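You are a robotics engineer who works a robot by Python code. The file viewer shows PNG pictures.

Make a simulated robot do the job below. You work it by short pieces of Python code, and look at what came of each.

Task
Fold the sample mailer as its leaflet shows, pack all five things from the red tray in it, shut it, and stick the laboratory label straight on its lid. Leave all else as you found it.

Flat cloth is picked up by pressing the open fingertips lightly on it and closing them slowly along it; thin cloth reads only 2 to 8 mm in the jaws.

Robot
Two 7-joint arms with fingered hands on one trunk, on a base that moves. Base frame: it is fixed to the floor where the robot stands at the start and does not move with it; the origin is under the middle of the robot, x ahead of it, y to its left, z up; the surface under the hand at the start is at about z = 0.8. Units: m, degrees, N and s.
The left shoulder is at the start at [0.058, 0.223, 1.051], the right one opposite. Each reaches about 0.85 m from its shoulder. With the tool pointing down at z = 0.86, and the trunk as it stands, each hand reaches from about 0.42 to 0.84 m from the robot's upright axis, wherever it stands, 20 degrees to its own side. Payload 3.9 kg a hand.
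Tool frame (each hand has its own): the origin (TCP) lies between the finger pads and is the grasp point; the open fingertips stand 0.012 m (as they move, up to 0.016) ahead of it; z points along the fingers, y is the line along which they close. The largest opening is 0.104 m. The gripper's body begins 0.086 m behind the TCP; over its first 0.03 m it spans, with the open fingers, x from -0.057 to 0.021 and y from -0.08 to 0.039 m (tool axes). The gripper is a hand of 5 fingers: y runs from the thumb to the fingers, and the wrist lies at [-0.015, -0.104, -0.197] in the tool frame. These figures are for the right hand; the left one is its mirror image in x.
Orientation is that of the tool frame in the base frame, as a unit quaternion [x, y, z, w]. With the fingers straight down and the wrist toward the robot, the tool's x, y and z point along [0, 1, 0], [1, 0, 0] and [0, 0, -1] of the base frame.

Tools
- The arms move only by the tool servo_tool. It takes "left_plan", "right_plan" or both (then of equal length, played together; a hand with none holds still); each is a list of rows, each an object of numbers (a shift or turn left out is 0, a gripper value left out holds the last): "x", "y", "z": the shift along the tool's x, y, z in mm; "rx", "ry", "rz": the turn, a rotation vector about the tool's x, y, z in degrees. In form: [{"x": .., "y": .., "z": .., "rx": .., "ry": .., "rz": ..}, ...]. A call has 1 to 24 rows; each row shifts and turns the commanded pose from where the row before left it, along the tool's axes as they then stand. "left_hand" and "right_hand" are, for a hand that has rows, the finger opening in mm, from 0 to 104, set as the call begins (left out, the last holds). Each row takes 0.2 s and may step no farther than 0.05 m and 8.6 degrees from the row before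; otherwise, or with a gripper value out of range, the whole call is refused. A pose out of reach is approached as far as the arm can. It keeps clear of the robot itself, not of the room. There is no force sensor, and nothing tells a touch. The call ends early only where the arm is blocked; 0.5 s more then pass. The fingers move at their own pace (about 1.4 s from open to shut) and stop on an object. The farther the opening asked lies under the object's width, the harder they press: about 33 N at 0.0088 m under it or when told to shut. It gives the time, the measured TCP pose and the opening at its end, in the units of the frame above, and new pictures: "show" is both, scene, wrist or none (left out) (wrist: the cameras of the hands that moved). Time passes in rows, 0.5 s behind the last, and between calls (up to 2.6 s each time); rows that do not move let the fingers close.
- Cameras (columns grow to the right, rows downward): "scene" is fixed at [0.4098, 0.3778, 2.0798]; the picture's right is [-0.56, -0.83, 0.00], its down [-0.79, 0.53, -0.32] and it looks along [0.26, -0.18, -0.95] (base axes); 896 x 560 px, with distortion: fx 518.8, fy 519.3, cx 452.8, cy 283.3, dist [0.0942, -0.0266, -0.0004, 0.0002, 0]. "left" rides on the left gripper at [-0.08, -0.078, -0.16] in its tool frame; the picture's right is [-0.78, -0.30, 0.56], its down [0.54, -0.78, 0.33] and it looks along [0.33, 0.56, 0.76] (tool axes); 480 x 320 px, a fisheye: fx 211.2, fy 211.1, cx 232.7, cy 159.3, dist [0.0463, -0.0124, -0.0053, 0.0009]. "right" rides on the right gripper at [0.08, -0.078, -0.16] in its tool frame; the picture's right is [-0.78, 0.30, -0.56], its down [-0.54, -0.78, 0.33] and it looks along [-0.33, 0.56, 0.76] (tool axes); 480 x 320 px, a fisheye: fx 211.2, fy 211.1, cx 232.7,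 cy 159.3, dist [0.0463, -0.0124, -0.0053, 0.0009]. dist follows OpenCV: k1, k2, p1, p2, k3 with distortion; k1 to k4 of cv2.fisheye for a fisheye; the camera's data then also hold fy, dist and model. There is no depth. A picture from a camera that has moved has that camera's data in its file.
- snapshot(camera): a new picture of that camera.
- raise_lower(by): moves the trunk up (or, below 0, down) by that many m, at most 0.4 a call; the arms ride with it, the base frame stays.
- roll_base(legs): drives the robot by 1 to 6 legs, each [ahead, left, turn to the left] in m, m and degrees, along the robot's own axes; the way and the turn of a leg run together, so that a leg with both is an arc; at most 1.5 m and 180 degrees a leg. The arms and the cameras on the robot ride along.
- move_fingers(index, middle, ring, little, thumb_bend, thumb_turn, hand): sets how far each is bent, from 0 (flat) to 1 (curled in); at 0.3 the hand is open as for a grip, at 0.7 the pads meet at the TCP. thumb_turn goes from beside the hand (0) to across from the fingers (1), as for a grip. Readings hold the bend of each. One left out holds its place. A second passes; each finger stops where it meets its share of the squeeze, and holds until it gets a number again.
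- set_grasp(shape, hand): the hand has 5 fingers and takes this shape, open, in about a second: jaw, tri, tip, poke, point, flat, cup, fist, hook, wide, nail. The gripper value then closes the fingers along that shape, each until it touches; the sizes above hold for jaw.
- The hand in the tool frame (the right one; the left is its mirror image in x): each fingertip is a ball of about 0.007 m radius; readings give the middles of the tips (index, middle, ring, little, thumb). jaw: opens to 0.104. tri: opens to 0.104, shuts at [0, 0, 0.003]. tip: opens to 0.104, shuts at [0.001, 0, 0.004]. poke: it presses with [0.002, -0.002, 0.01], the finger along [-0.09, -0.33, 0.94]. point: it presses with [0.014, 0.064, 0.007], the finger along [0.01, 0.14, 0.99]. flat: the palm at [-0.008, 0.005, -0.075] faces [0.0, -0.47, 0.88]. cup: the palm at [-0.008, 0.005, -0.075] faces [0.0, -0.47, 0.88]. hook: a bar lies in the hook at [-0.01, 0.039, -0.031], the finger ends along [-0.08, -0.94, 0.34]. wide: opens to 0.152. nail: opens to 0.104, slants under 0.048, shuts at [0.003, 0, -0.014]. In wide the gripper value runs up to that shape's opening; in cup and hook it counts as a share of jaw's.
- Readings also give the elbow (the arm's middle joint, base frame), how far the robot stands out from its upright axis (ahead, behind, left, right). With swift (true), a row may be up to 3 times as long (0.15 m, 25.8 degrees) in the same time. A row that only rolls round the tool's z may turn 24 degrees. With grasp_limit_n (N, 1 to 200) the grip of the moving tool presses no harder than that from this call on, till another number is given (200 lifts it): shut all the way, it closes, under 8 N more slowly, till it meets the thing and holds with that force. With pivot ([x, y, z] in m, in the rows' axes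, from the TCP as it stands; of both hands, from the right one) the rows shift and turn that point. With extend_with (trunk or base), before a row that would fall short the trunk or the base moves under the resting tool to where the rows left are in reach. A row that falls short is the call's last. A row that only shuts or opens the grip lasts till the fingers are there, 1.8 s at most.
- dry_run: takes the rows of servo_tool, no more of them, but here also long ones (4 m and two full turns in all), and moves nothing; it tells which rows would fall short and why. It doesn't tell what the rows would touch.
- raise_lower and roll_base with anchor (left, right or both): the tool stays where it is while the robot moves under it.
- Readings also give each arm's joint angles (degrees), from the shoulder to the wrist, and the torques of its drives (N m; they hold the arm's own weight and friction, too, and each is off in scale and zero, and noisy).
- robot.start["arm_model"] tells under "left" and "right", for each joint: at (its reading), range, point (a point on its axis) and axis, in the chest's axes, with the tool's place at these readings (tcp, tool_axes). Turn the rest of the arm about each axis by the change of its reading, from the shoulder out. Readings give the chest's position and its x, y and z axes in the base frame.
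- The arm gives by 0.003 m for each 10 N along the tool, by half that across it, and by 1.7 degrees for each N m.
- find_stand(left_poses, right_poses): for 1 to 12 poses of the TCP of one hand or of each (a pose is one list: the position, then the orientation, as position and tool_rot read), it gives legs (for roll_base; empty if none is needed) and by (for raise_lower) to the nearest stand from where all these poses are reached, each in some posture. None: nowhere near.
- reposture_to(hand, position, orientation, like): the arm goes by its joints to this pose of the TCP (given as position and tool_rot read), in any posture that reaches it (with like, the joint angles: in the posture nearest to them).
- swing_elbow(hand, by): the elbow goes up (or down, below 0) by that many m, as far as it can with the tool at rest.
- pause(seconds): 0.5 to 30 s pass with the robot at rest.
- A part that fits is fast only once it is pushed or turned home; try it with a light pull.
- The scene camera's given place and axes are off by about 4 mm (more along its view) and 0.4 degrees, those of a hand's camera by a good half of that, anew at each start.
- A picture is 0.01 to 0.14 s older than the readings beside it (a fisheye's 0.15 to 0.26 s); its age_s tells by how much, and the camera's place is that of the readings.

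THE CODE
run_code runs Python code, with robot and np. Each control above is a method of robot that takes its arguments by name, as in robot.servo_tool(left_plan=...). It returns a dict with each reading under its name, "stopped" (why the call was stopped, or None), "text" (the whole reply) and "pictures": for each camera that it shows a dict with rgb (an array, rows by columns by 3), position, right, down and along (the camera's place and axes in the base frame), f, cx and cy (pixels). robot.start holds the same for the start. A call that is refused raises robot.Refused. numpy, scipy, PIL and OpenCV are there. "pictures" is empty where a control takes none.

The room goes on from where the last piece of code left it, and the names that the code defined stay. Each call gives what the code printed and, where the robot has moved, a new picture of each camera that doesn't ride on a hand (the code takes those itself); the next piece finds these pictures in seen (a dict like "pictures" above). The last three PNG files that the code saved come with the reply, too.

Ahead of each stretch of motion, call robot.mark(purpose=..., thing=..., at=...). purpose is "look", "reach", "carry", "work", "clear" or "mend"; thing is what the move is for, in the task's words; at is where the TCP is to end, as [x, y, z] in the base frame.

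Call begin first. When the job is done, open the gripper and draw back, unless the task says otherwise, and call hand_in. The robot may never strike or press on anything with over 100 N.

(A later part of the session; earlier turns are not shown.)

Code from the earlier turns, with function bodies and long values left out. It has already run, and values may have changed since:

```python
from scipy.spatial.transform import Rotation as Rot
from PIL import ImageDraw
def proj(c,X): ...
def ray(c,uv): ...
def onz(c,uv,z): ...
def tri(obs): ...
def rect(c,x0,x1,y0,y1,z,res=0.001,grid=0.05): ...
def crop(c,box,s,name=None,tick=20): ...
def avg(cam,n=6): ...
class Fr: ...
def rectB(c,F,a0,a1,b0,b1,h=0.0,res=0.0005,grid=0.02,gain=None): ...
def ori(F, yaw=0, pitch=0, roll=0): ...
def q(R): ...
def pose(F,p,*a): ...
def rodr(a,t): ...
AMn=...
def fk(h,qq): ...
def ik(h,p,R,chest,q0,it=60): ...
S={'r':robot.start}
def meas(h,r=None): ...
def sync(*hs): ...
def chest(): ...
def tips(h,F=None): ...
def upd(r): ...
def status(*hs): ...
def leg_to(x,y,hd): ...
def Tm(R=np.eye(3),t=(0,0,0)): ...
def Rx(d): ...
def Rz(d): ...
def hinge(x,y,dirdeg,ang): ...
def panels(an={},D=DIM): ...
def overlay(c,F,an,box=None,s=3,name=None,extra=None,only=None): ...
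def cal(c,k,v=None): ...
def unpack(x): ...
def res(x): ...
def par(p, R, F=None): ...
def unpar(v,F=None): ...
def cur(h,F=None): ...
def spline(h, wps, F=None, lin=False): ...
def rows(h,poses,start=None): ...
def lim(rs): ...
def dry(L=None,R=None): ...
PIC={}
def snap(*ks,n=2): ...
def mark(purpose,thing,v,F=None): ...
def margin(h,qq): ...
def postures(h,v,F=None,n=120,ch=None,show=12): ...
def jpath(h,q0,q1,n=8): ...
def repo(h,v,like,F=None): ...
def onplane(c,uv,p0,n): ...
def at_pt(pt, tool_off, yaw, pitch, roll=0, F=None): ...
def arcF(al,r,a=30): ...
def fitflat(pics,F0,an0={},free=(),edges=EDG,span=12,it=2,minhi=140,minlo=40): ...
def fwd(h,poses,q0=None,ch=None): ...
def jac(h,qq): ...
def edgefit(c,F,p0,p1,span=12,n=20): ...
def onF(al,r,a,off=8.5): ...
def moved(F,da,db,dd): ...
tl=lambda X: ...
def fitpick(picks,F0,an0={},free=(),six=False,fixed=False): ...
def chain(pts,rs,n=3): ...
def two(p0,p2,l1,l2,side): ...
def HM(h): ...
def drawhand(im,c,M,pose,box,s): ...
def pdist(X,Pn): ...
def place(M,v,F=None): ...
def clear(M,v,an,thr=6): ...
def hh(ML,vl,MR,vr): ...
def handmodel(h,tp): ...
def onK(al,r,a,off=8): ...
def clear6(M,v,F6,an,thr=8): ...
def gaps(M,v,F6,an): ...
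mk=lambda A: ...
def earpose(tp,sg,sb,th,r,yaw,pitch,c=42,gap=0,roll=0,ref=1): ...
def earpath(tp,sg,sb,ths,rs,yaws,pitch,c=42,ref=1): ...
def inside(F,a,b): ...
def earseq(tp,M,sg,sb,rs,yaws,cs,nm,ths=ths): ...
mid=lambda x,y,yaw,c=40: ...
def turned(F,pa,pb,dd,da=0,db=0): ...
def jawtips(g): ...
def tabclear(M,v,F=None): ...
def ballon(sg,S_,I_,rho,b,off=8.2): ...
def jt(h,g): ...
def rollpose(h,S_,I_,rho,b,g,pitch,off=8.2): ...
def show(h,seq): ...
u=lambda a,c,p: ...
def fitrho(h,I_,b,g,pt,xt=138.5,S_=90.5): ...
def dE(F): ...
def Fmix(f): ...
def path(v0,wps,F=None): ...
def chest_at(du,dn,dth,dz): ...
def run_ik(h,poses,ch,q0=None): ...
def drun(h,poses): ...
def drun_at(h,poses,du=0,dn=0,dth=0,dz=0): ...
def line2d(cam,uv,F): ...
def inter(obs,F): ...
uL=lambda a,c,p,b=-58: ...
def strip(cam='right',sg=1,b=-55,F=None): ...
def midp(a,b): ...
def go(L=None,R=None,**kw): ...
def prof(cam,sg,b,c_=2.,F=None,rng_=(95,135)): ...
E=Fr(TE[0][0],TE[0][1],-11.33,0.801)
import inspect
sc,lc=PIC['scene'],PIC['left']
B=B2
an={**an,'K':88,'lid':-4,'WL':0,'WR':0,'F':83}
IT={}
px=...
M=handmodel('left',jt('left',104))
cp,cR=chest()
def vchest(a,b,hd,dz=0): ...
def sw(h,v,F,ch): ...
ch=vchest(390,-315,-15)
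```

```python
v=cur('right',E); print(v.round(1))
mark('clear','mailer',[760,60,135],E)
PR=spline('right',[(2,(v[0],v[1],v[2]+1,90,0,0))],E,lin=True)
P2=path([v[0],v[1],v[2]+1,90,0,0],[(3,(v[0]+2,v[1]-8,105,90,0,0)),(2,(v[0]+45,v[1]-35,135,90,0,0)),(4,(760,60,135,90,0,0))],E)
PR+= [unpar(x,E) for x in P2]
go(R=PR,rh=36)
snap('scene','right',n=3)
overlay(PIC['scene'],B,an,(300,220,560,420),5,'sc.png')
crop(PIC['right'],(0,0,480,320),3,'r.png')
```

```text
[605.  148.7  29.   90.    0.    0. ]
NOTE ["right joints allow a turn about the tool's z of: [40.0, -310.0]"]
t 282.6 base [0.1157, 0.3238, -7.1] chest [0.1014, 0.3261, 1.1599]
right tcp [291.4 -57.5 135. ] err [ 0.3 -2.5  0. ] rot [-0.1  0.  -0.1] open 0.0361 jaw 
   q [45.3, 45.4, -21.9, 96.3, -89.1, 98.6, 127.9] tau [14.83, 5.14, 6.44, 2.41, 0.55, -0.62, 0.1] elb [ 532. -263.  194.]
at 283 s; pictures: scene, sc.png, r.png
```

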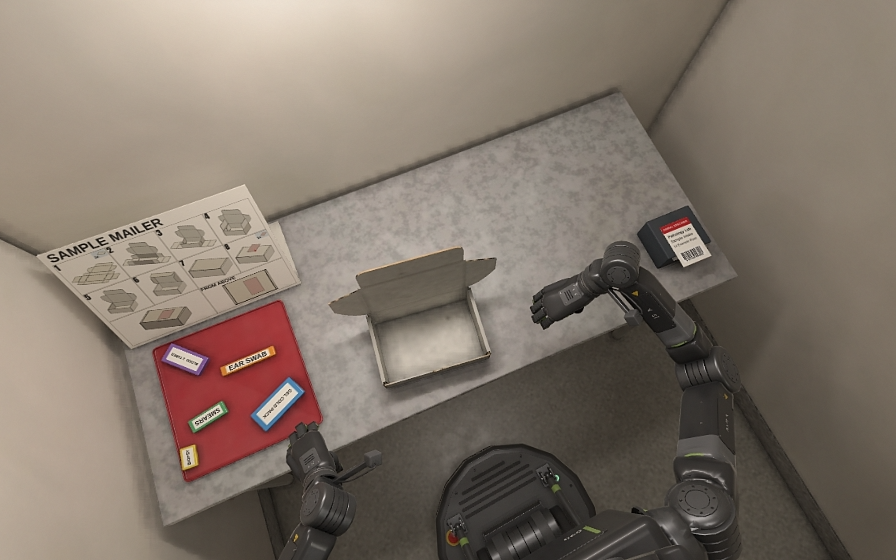

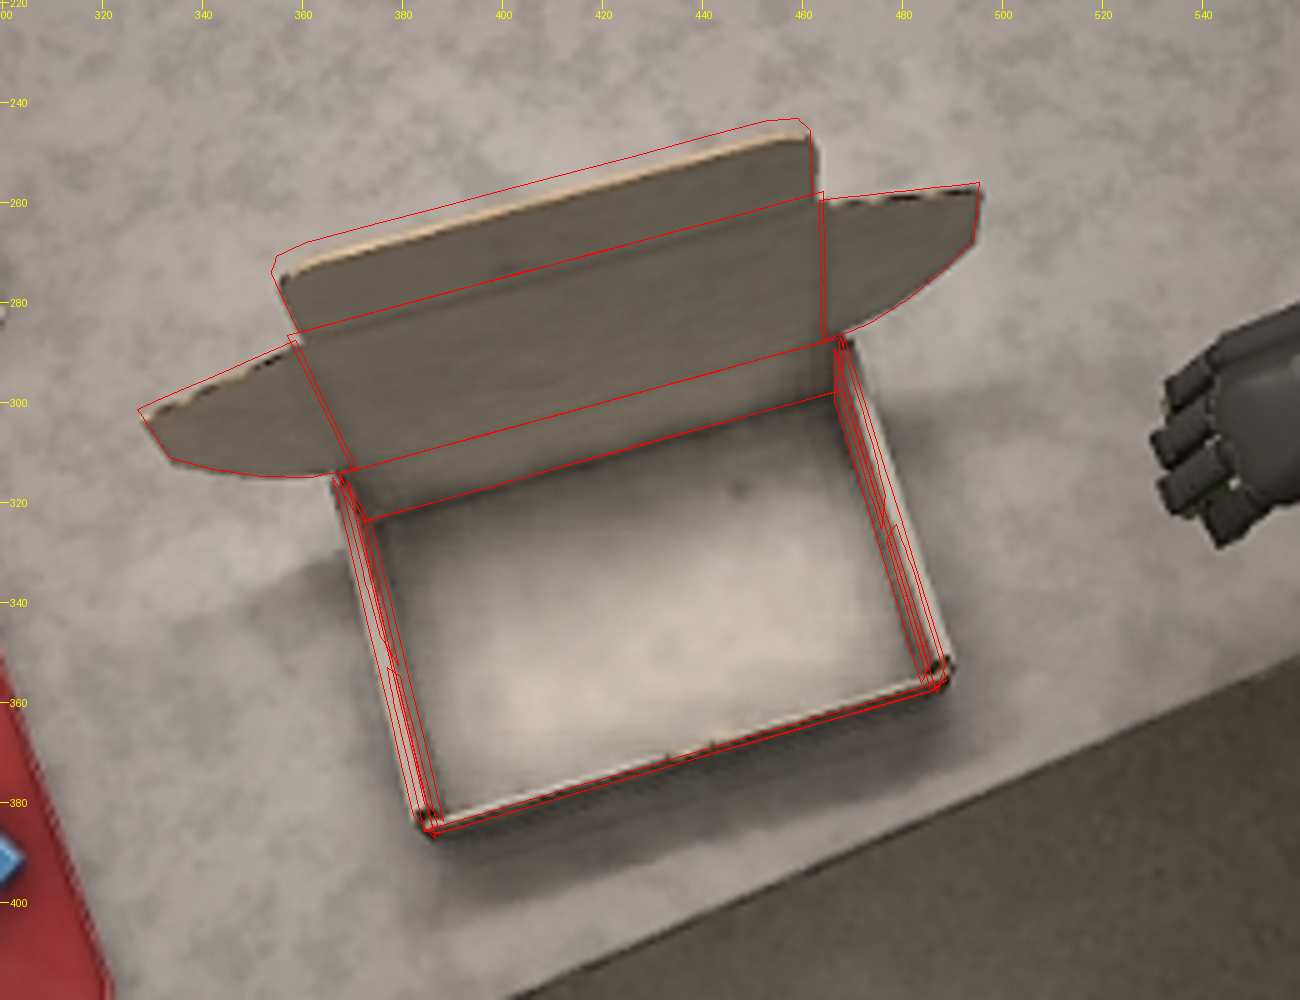

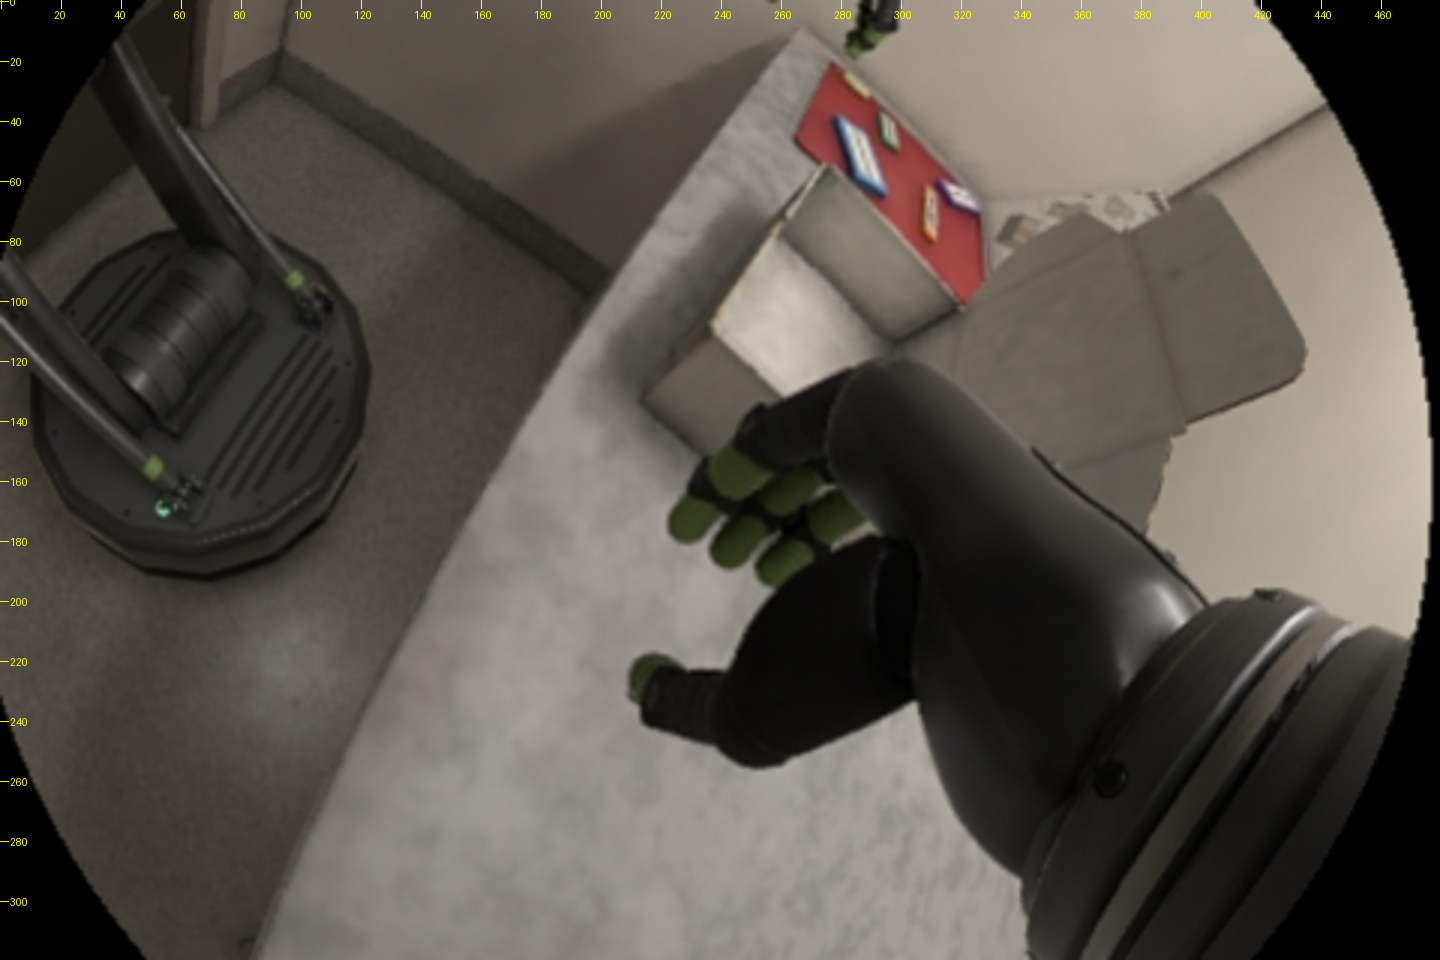

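```python
w=E.w([.395,-.312,0]); leg=leg_to(w[0],w[1],E.deg-15); print(leg)
mark('reach','gel cold pack',[200,180,125],E)
r=upd(robot.roll_base(legs=[leg])); sync(); status()
print(E.l(np.r_[S['r']['robot x, y, heading'][:2],0.8])*1000, cur('left',E).round(1),cur('right',E).round(1), S['r']['stands out'])
snap('scene','left','right',n=4)
crop(PIC['left'],(0,0,480,320),3,'l.png'); crop(PIC['right'],(0,0,480,320),3,'r.png')
```

```text
[0.07785256061022312, 0.15098280201454783, -19.229999999999997]
t 284.6 base [0.2326, 0.4494, -26.3] chest [0.2201, 0.4549, 1.1594]
left tcp [-281.6   -5.5  122.9] err [0. 0. 0.] rot [0. 0. 0.] open 0.0783 jaw 
   q [67.3, 76.7, -70.8, 130.6, 44.9, -72.8, 70.0] tau [7.58, 3.56, 6.5, 2.44, -0.65, 0.17, 0.16] elb [-546. -286.  326.]
right tcp [285.2 -63.8 134.7] err [0. 0. 0.] rot [0. 0. 0.] open 0.0361 jaw 
   q [45.4, 45.4, -21.9, 96.3, -89.1, 98.6, 127.9] tau [14.61, 5.37, 6.62, 2.85, 0.55, -0.5, 0.12] elb [ 445. -338.  197.]
[ 391.2215 -313.3021   -1.    ] [197.7 179.5 122.9  -4.    2.9  -0.3] [753.   52.  134.7  71.2   0.1   0.3] [0.509, 0.381, 0.609, 0.528]
at 285 s; pictures: scene, l.png, r.png
```

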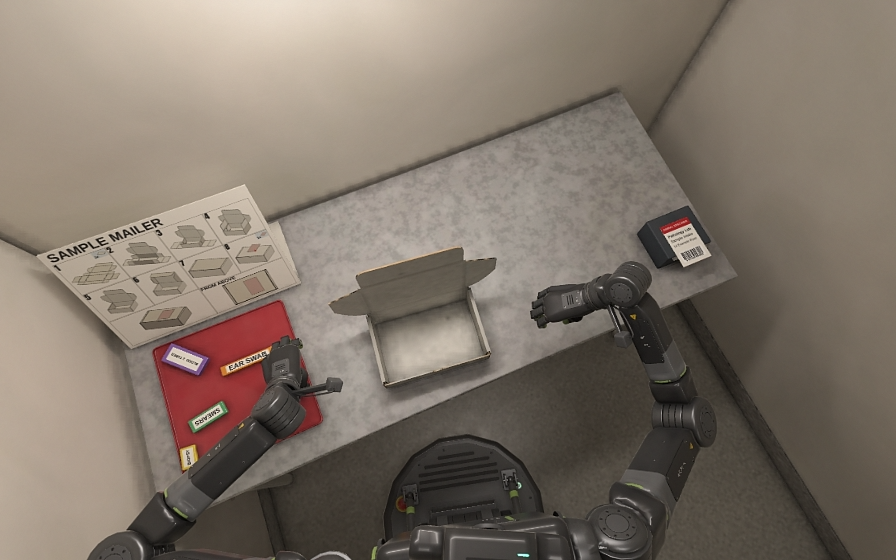

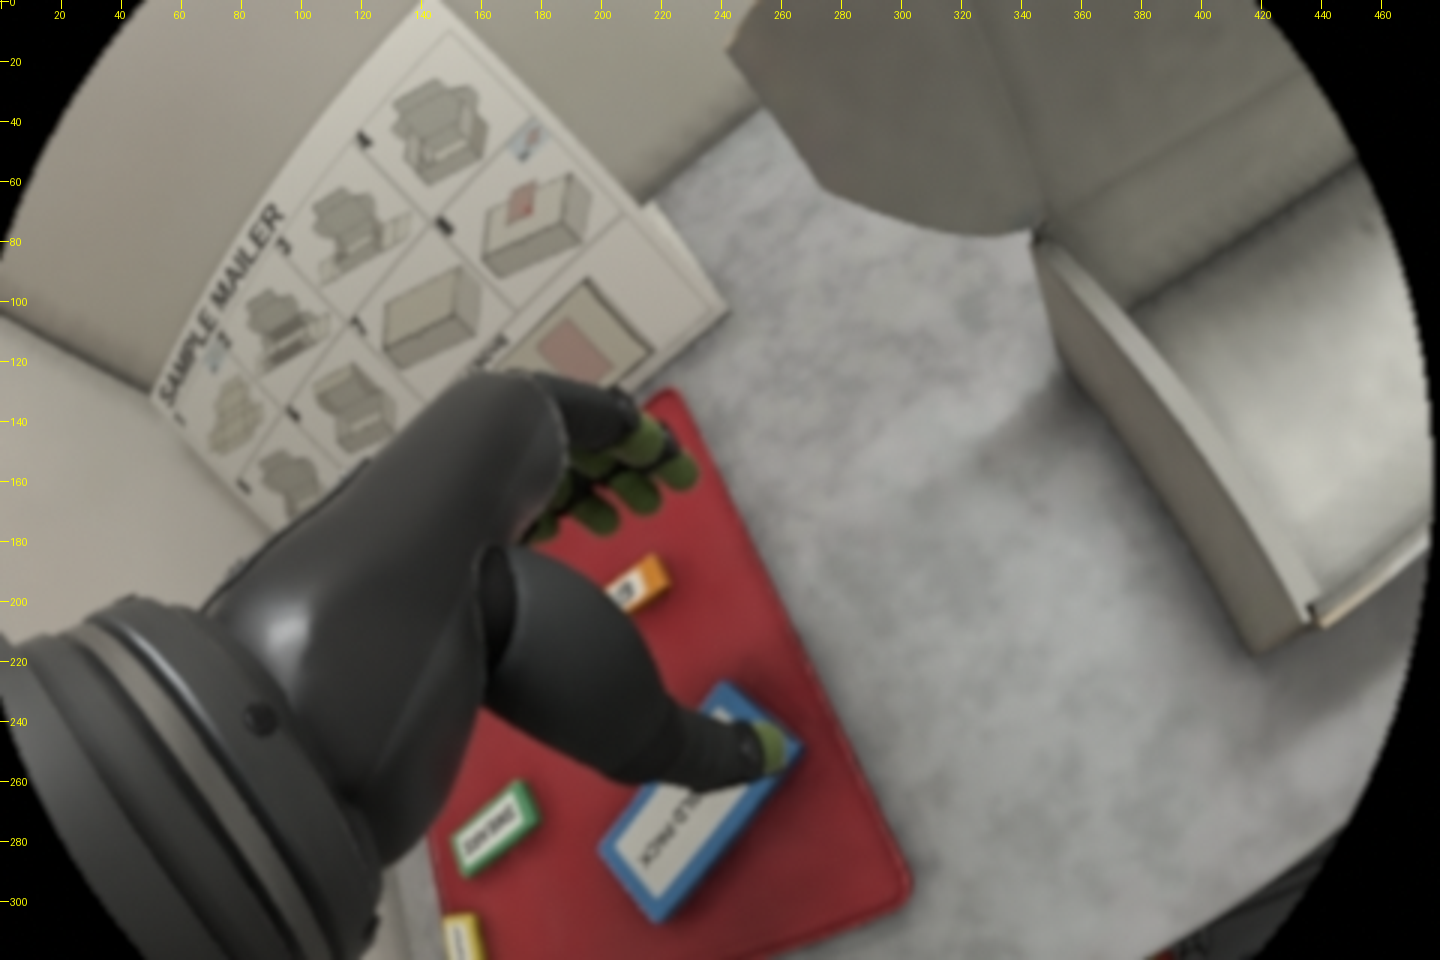

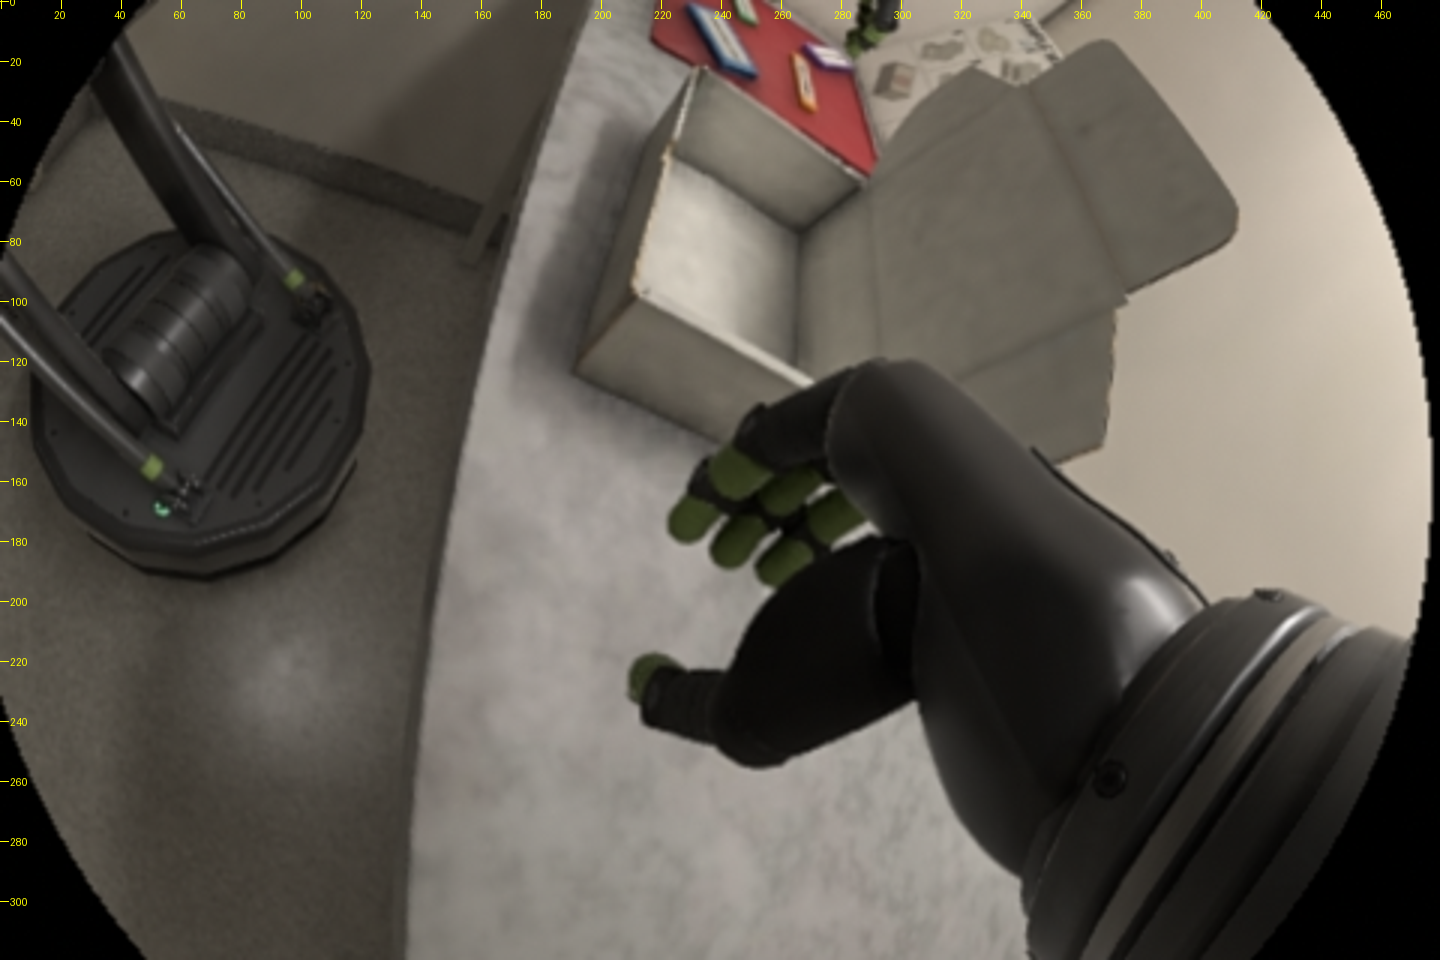

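```python
def ibox(it,z0=3,F=None):
    t=np.radians(it['yaw']); e1=np.array([np.cos(t),np.sin(t)]); e2=np.array([-e1[1],e1[0]])
    Q=[it['c']+s1*e1*it['L']/2+s2*e2*it['W']/2 for s1,s2 in ((-1,-1),(1,-1),(1,1),(-1,1))]
    return (F or E).w(np.c_[Q,[it['h']]*4]/1000),(F or E).w(np.c_[Q,[z0]*4]/1000)
def iover(c,box,s,name,its=None,F=None):
    im=crop(c,box,s,tick=10); d=ImageDraw.Draw(im); f=lambda X:[tuple(x) for x in (proj(c,X)-box[:2]+.5)*s]
    for it in (its or IT.values()):
        T,Bo=ibox(it,it.get('z0',3),F)
        for i in range(4):
            d.line(f(np.linspace(T[i],T[(i+1)%4],6)),fill=(0,255,0)); d.line(f(np.array([T[i],Bo[i]])),fill=(0,255,255))
    im.save(name)
iover(PIC['left'],(130,170,320,320),7,'l.png')
overlay(PIC['left'],B,an,(230,0,480,230),5,'l2.png')
overlay(PIC['right'],B,an,(180,0,430,170),6,'r.png')
```

```text
at 285 s; pictures: l.png, l2.png, r.png
```

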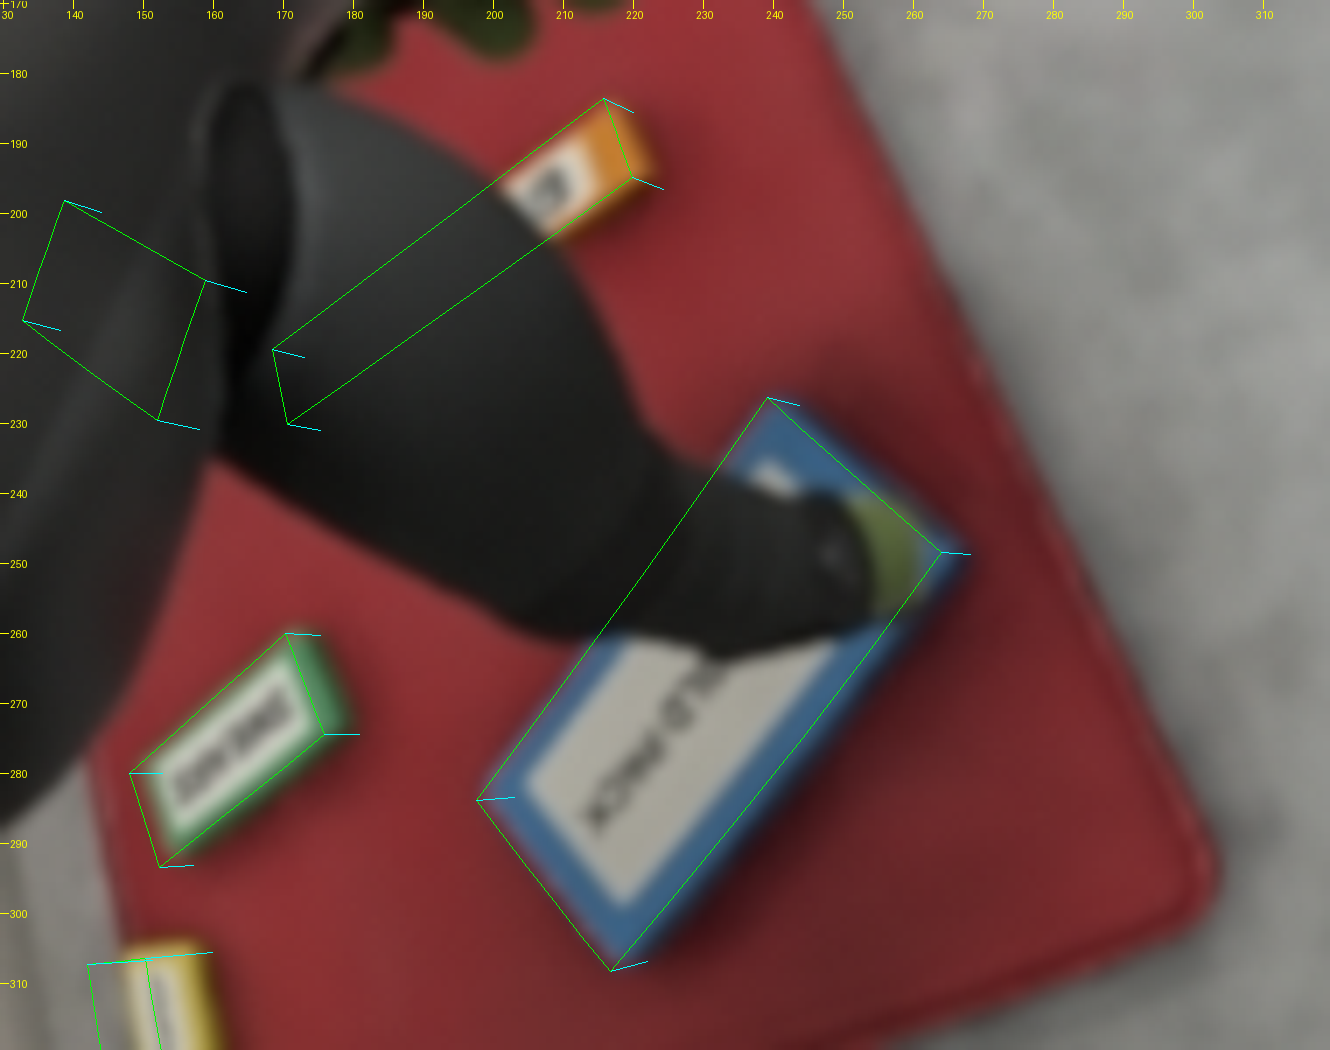

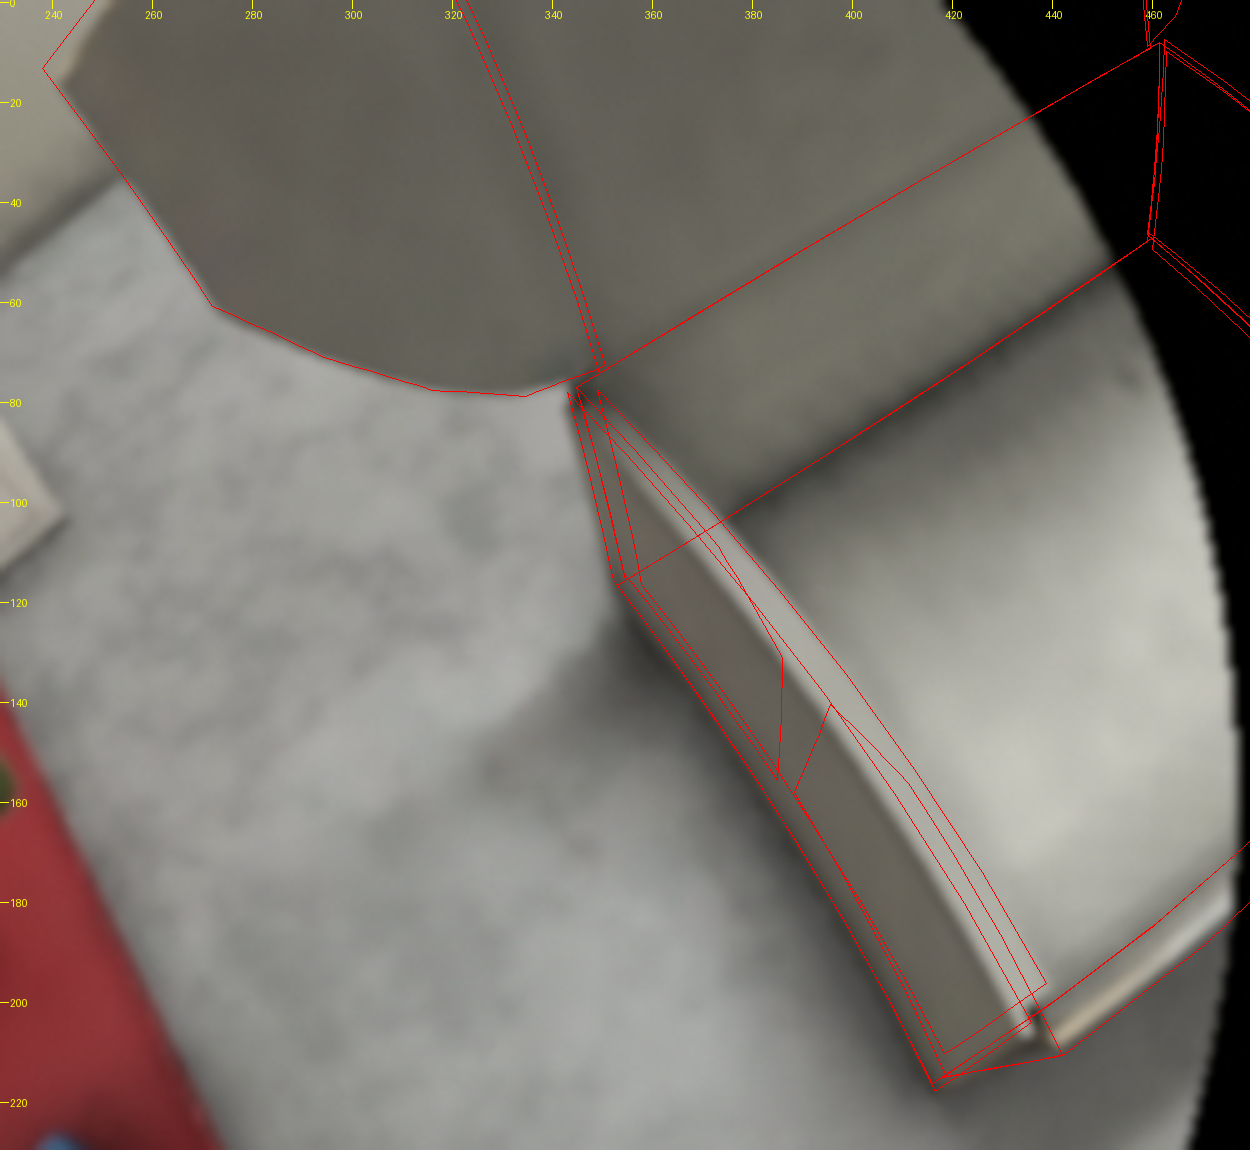

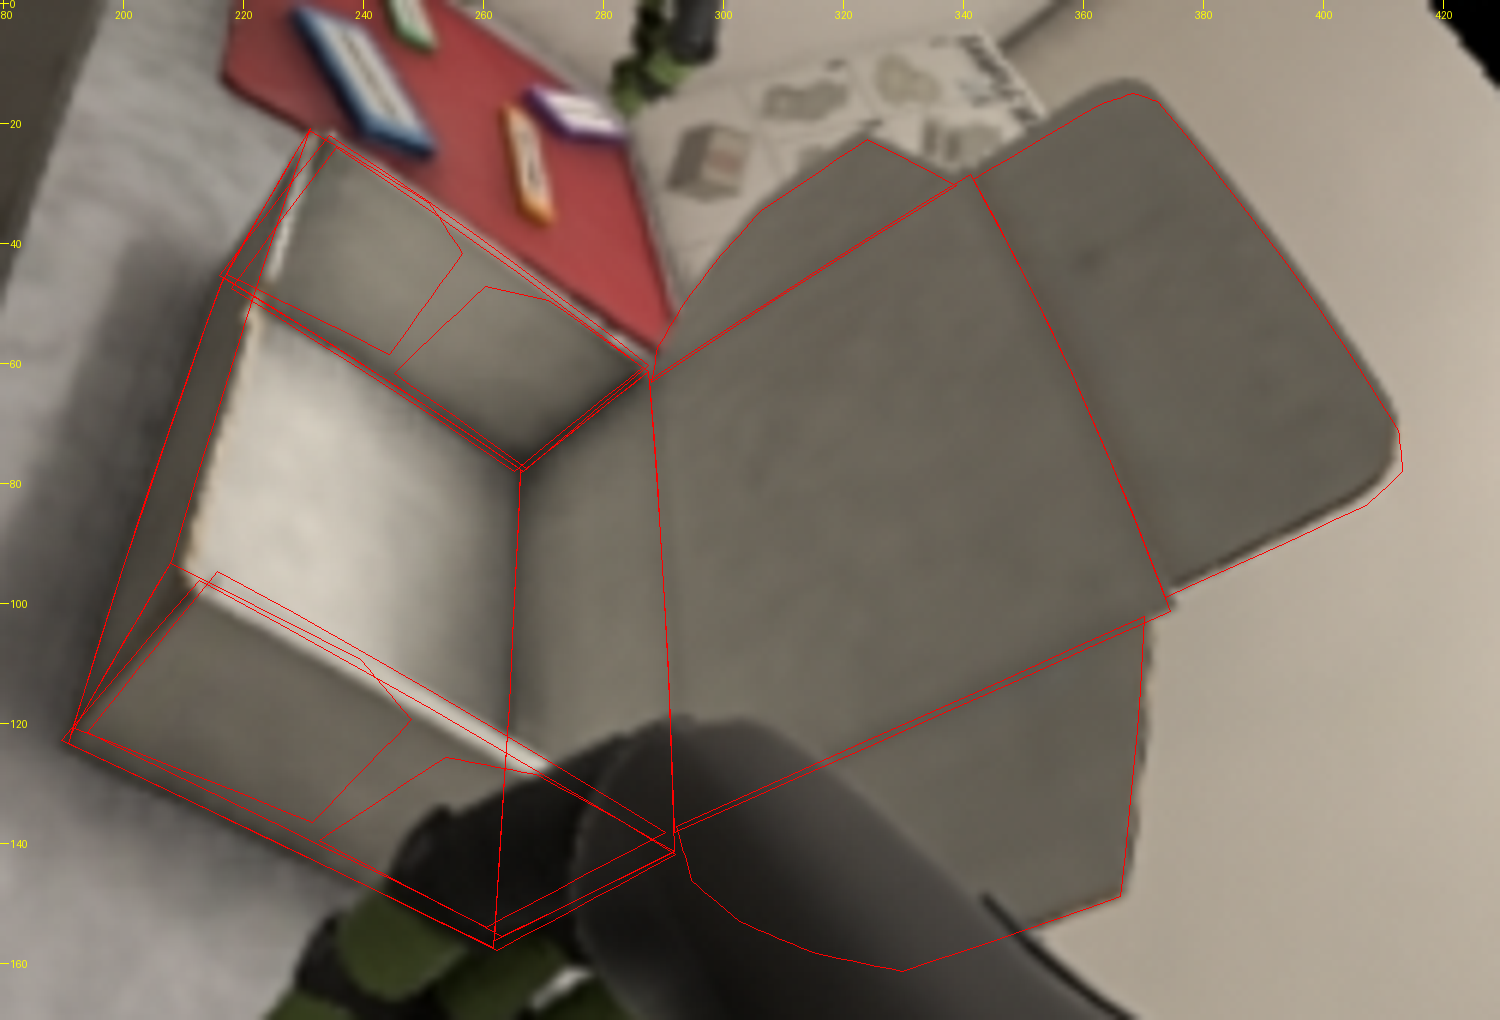

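```python
l2=PIC['left']
for nm,prs in dict(gel=[((255.5,413.3),(204.3,281.7)),((266.5,424.8),(218.2,299.5)),((286.8,381.7),(238.8,235))],smears=[((191,420.7),(151,280.5)),((195.2,429.1),(154.7,289.3)),((223.2,411.6),(175,273)),((218.9,403.8),(171.3,263.5))],swab=[((267.2,348.2),(212.3,188.8)),((270,354.8),(215,197.5))],biopsy=[((179.3,448.3),(147,305.2)),((194,444),(156.5,304.3))],tray=[((321.8,421.3),(302.5,300.5)),((280.5,299.8),(223.5,129.3))]).items():
    for a,b in prs:
        X,r=tri([(sc,a),(l2,b)]); print(nm,(E.l(X)*1000).round(1),r)
X,r=tri([(lc,(237,115.5)),(l2,(240.3,226.3))]);print('gel l-l',(E.l(X)*1000).round(1),r)
X,r=tri([(lc,(243,132.5)),(sc,(297.7,392.5))]);print('gel label l1',(E.l(X)*1000).round(1),r)
X,r=tri([(lc,(233.5,121.5)),(sc,(286.8,381.7)),(l2,(238.8,235))]);print('gel label 3',(E.l(X)*1000).round(1),r)
iover(PIC['right'],(210,0,300,50),14,'r.png')
iover(lc,(140,80,280,190),9,'l.png')
```

```text
gel [ 39.2 147.6  12.4] [array([0. , 0.1]), array([-0.1, -0.1])]
gel [ 55.2 112.7  12.3] [array([-0.1, -0.1]), array([0.1, 0.1])]
gel [126.3 189.8  10.8] [array([ 0. , -0.1]), array([0. , 0.1])]
smears [-99.  190.   12.8] [array([0.1, 0.5]), array([-0.1, -0.5])]
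smears [-95.8 169.4  10.2] [array([-0., -0.]), array([0., 0.])]
smears [-29.9 183.9   5.8] [array([-0.1, -0.3]), array([0.1, 0.4])]
smears [-34.6 205.    5.4] [array([-0. , -0.1]), array([0. , 0.1])]
swab [106.7 288.4   8.4] [array([ 0.2, -0.4]), array([-0.2,  0.6])]
swab [108.5 268.7  11.1] [array([ 0.1, -0.2]), array([-0.1,  0.2])]
biopsy [-138.9  143.4    7.3] [array([-0.1, -0.1]), array([0.1, 0.1])]
biopsy [-108.1  139.8    4.7] [array([-0.1, -0.1]), array([0.1, 0.2])]
tray [173.4  69.4   7.3] [array([-0.1, -0. ]), array([0.2, 0. ])]
tray [170.3 397.7   0.8] [array([-0.,  0.]), array([ 0., -0.])]
gel l-l [138.4 197.5  18.6] [array([-0.3,  0.1]), array([ 0.3, -0.2])]
gel label l1 [145.4 154.2  17.1] [array([-0.8,  0.7]), array([ 0.5, -0.6])]
gel label 3 [128.7 188.4  16.5] [array([-0.2,  0.4]), array([ 0.4, -0.2]), array([-0.5, -0.1])]
at 285 s; pictures: r.png, l.png
```

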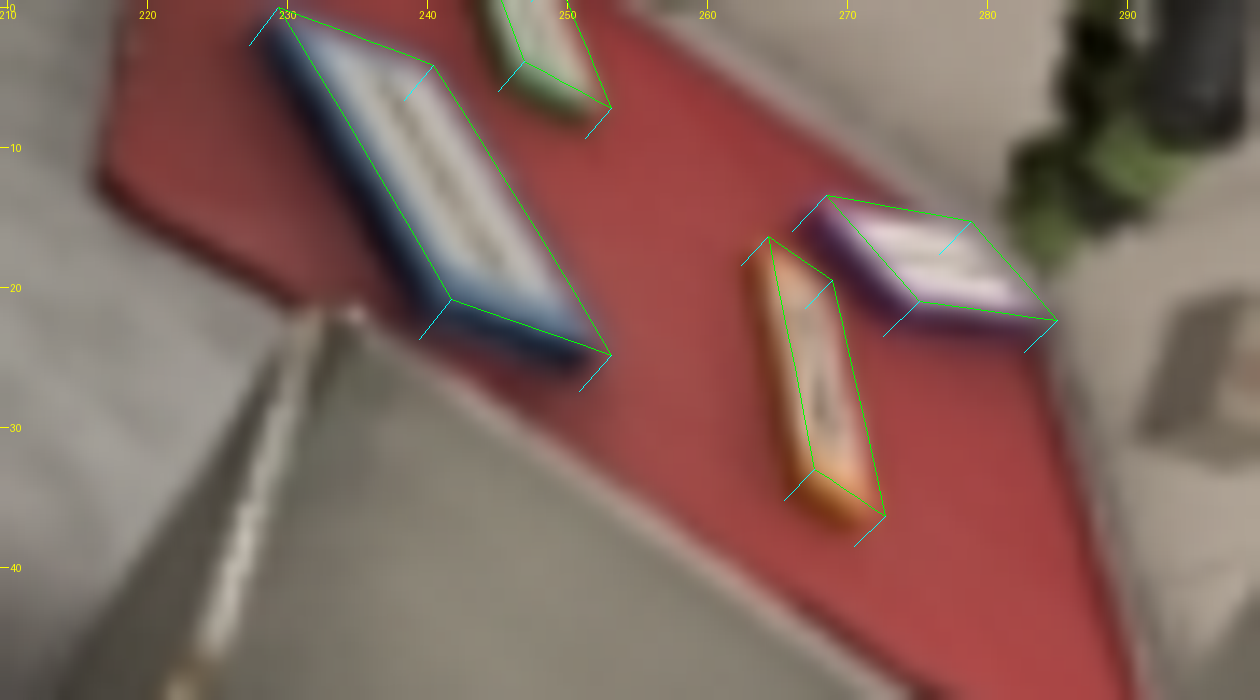

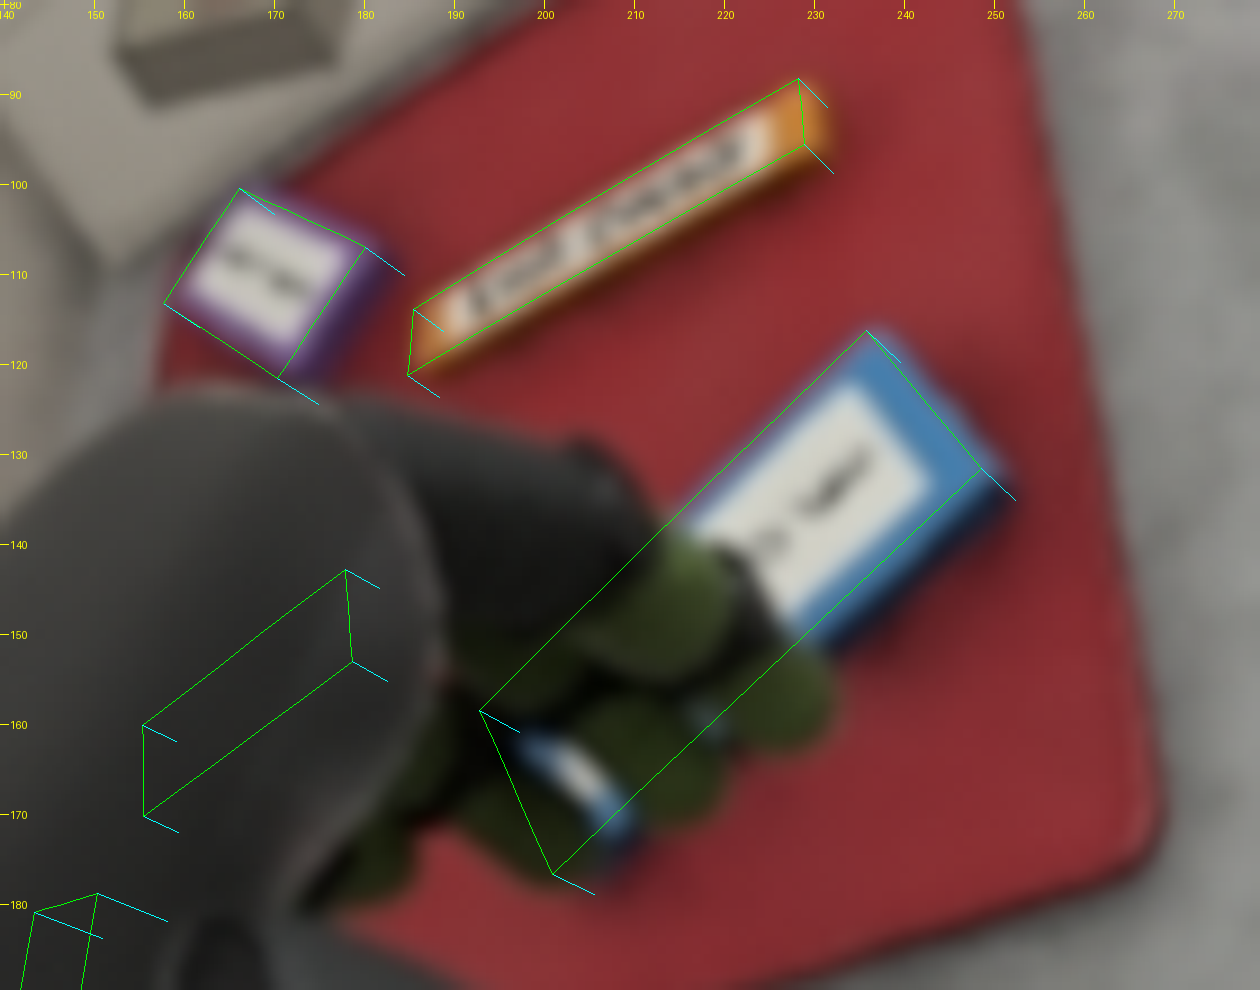

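```python
for k,h in dict(gel=16,tubes=18,swab=14,smears=14,biopsy=15).items():
    Q=E.l(onz(sc,px[k][0],E.o[2]+h/1000))[:,:2]*1000; IT[k]['c']=Q.mean(0)+[1,0.5]; IT[k]['h']=h; print(k,IT[k]['c'].round(1))
def mpar(h,F): return par(*meas(h),F)
it=IT['gel']; g=[*it['c'],16,25.7,0,0]
mark('reach','gel cold pack',g,E)
go(L=spline('left',[(4,(g[0]+12,g[1]+3,68,22,0,0)),(2,(g[0],g[1],36,25.7,0,0)),(3,g)],E),lh=68,grasp_limit_n=12)
print(mpar('left',E).round(1)); print(tips('left',E).round(1))
snap('left',n=3); iover(PIC['left'],(140,100,340,300),5,'l.png')
```

```text
gel [ 93.4 150.6]
tubes [-76.8 338.5]
swab [ 57.7 276.6]
smears [-61.6 185.8]
biopsy [-121.6  116.5]
NOTE ["left joints allow a turn about the tool's z of: [50.0, -90.0]"]
t 287.7 base [0.2325, 0.4494, -26.3] chest [0.2195, 0.4541, 1.1591]
left tcp [-382.4  -46.4   16.2] err [-0.8  0.6  0.2] rot [-0.2 -0.  -0.2] open 0.0662 jaw 
   q [52.4, 82.6, -77.7, 126.2, 29.6, -73.2, 99.9] tau [5.68, 6.79, 5.8, 2.97, -0.55, -0.17, 0.11] elb [-556. -324.  320.]
[ 92.6 151.3  16.2  25.9   0.2  -0. ]
[[ 80.9 189.9  12.8]
 [ 64.9 184.1  12.2]
 [ 50.5 177.1  16.8]
 [ 36.8 171.7  29.1]
 [110.6 114.1  13.2]]
at 288 s; pictures: scene, l.png
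```

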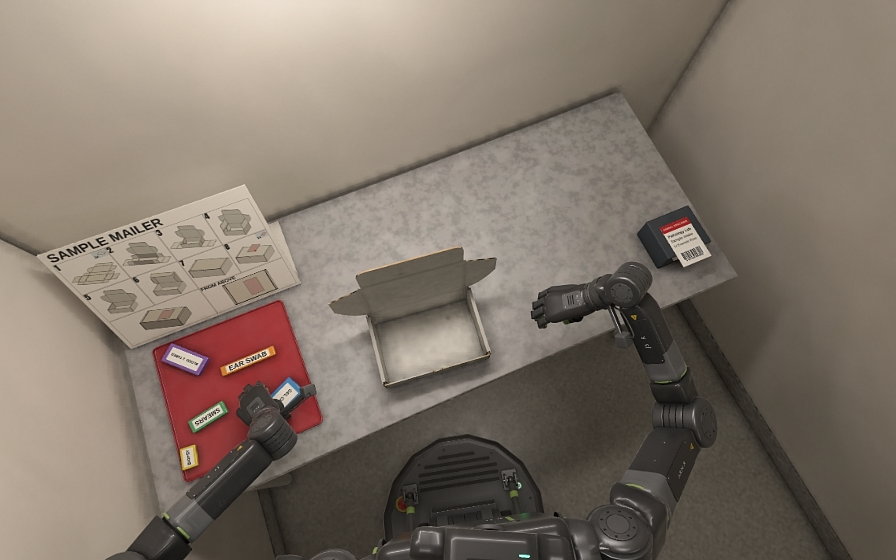

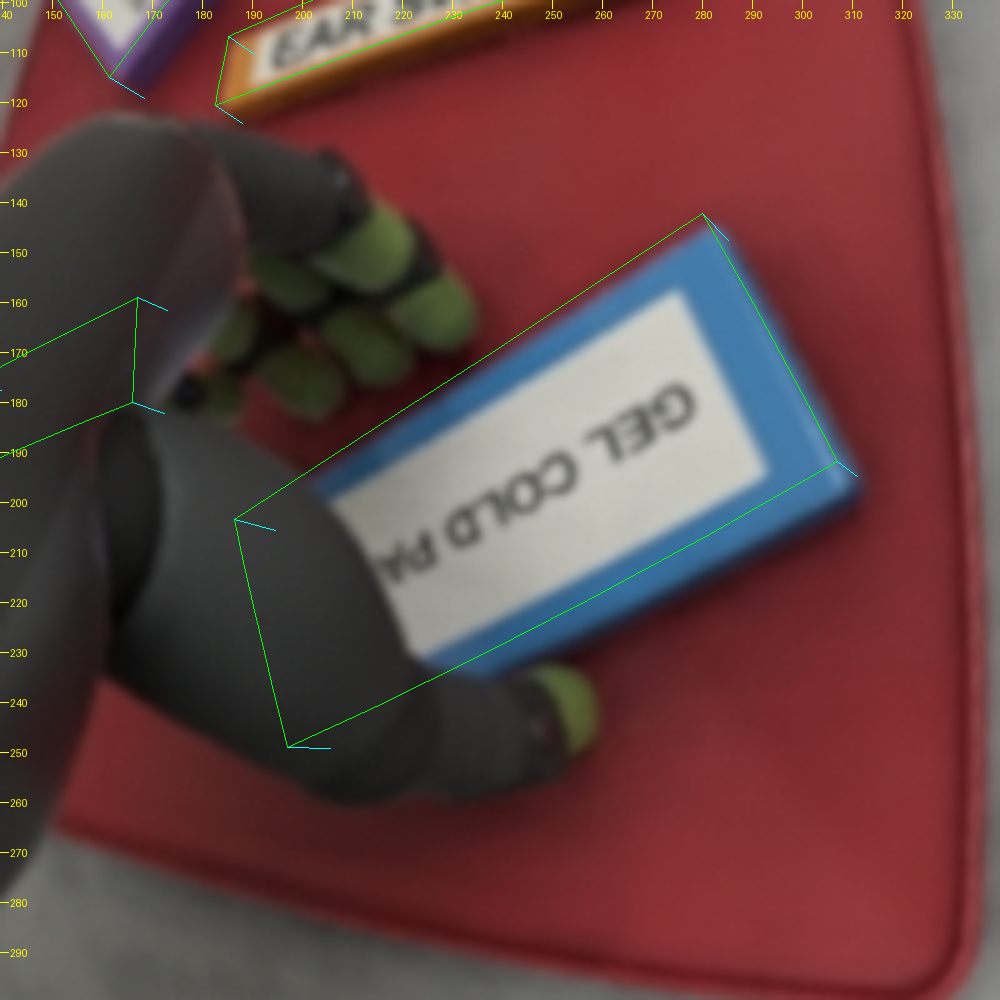

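```python
l3=PIC['left']
for obs in ([(l3,(275.5,157.3)),(lc,(233.5,121.5))],[(l3,(275.5,157.3)),(l2,(238.8,235))],[(l3,(275.5,157.3)),(sc,(286.8,381.7))],[(l3,(293.3,193.5)),(lc,(243,132.5))],[(l3,(293.3,193.5)),(sc,(297.7,392.5))]):
    X,r=tri(obs); print((E.l(X)*1000).round(1),r)
for h in (12,14,16):
    print(h,(E.l(onz(l3,[(281.5,143.8),(310.5,195.5),(275.5,157.3),(293.3,193.5),(223,231),(205,199.5)],E.o[2]+h/1000))*1000).round(1)[:,:2].tolist())
print((E.l(ibox(IT['gel'])[0])*1000).round(1))
p,R=meas('left'); T=p+np.array(S['r']['left_fingertips'])@R.T; print(proj(l3,T).round(1))
snap('right',n=3); iover(PIC['right'],(210,0,300,50),14,'r.png')
```

```text
[133.6 183.   23. ] [array([-0.6,  0.2]), array([ 0.3, -0.2])]
[132.9 184.8  21.5] [array([-0.8, -1.1]), array([0.7, 0.4])]
[124.  192.8  -0.2] [array([-0.3,  0.4]), array([ 0.1, -0.2])]
[148.8 151.7  20.9] [array([ 0.3, -0.1]), array([-0.1,  0.1])]
[136.1 160.7 -17.5] [array([-0. , -0.4]), array([0.1, 0.2])]
12 [[135.5, 200.2], [160.1, 150.9], [129.5, 187.9], [145.7, 153.7], [78.2, 121.5], [51.5, 152.7]]
14 [[136.3, 199.1], [160.6, 150.5], [130.4, 187.0], [146.4, 153.2], [79.7, 121.4], [53.3, 152.2]]
16 [[137.1, 198.1], [161.0, 150.1], [131.2, 186.1], [147.0, 152.8], [81.2, 121.3], [55.1, 151.8]]
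[[ 51.1 101.1  16. ]
 [158.4 153.3  16. ]
 [135.6 200.   16. ]
 [ 28.4 147.9  16. ]]
[[230.5 162.2]
 [217.8 169.5]
 [203.8 176. ]
 [186.  178.8]
 [252.2 241.1]]
at 288 s; pictures: r.png
```

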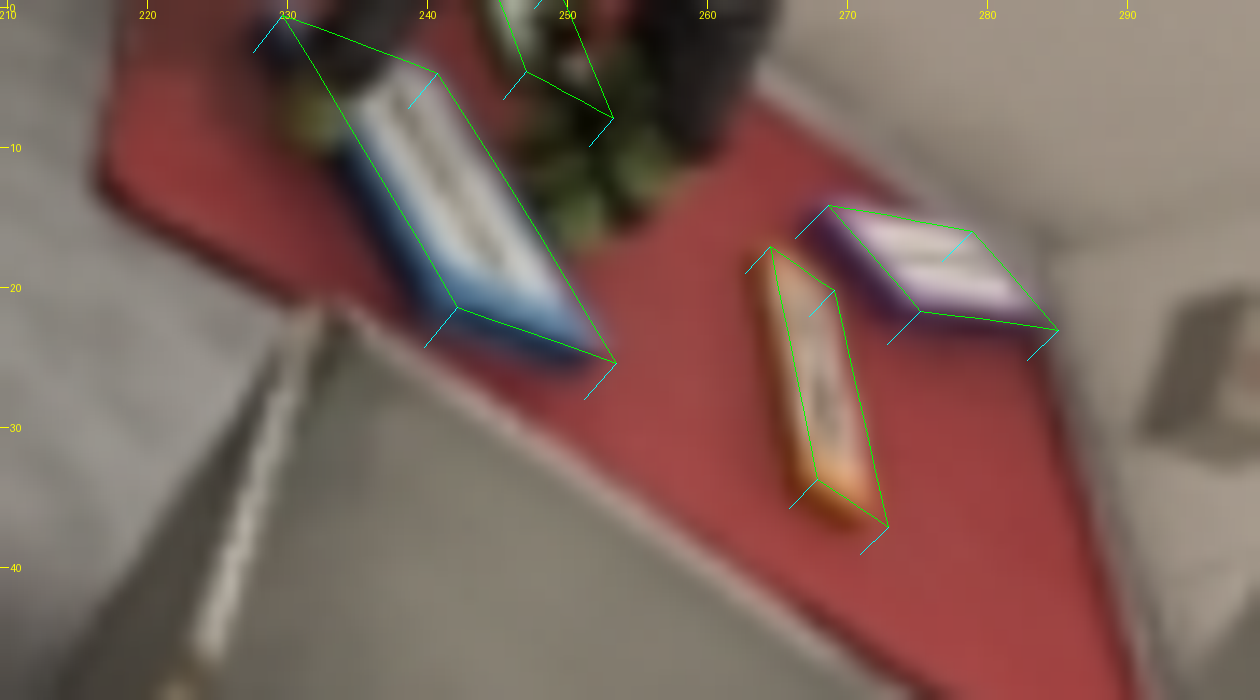

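```python
g=[g[0]+1.2,g[1]-2.2,14.7,25.7,0,0]
go(L=[unpar(g,E)]*2,lh=0,grasp_limit_n=12)
go_=mpar('left',E); print(go_.round(1)); print(tips('left',E).round(1), S['r']['left_bend'])
snap('left',n=3); crop(PIC['left'],(140,100,340,300),4,'l.png')
```

```text
NOTE ["left joints allow a turn about the tool's z of: [50.0, -90.0]"]
t 288.5 base [0.2325, 0.4494, -26.3] chest [0.2195, 0.4541, 1.1591]
left tcp [-380.1  -47.8   14.8] err [0.1 1.3 0.1] rot [-0.2 -0.  -0.2] open 0.053 jaw 
   q [52.1, 82.5, -77.8, 126.6, 29.2, -73.6, 100.4] tau [6.15, 5.84, 5.55, 3.28, -0.46, -0.21, 0.1] elb [-556. -324.  320.]
[ 94.8 149.7  14.8  25.9   0.2  -0. ]
[[ 86.5 181.5  10.6]
 [ 70.9 173.3  10.3]
 [ 56.  166.3  15.3]
 [ 43.7 159.3  26.7]
 [110.8 117.2  12.2]] [0.51, 0.51, 0.51, 0.54, 0.48, 1.0]
at 289 s; pictures: scene, l.png
```

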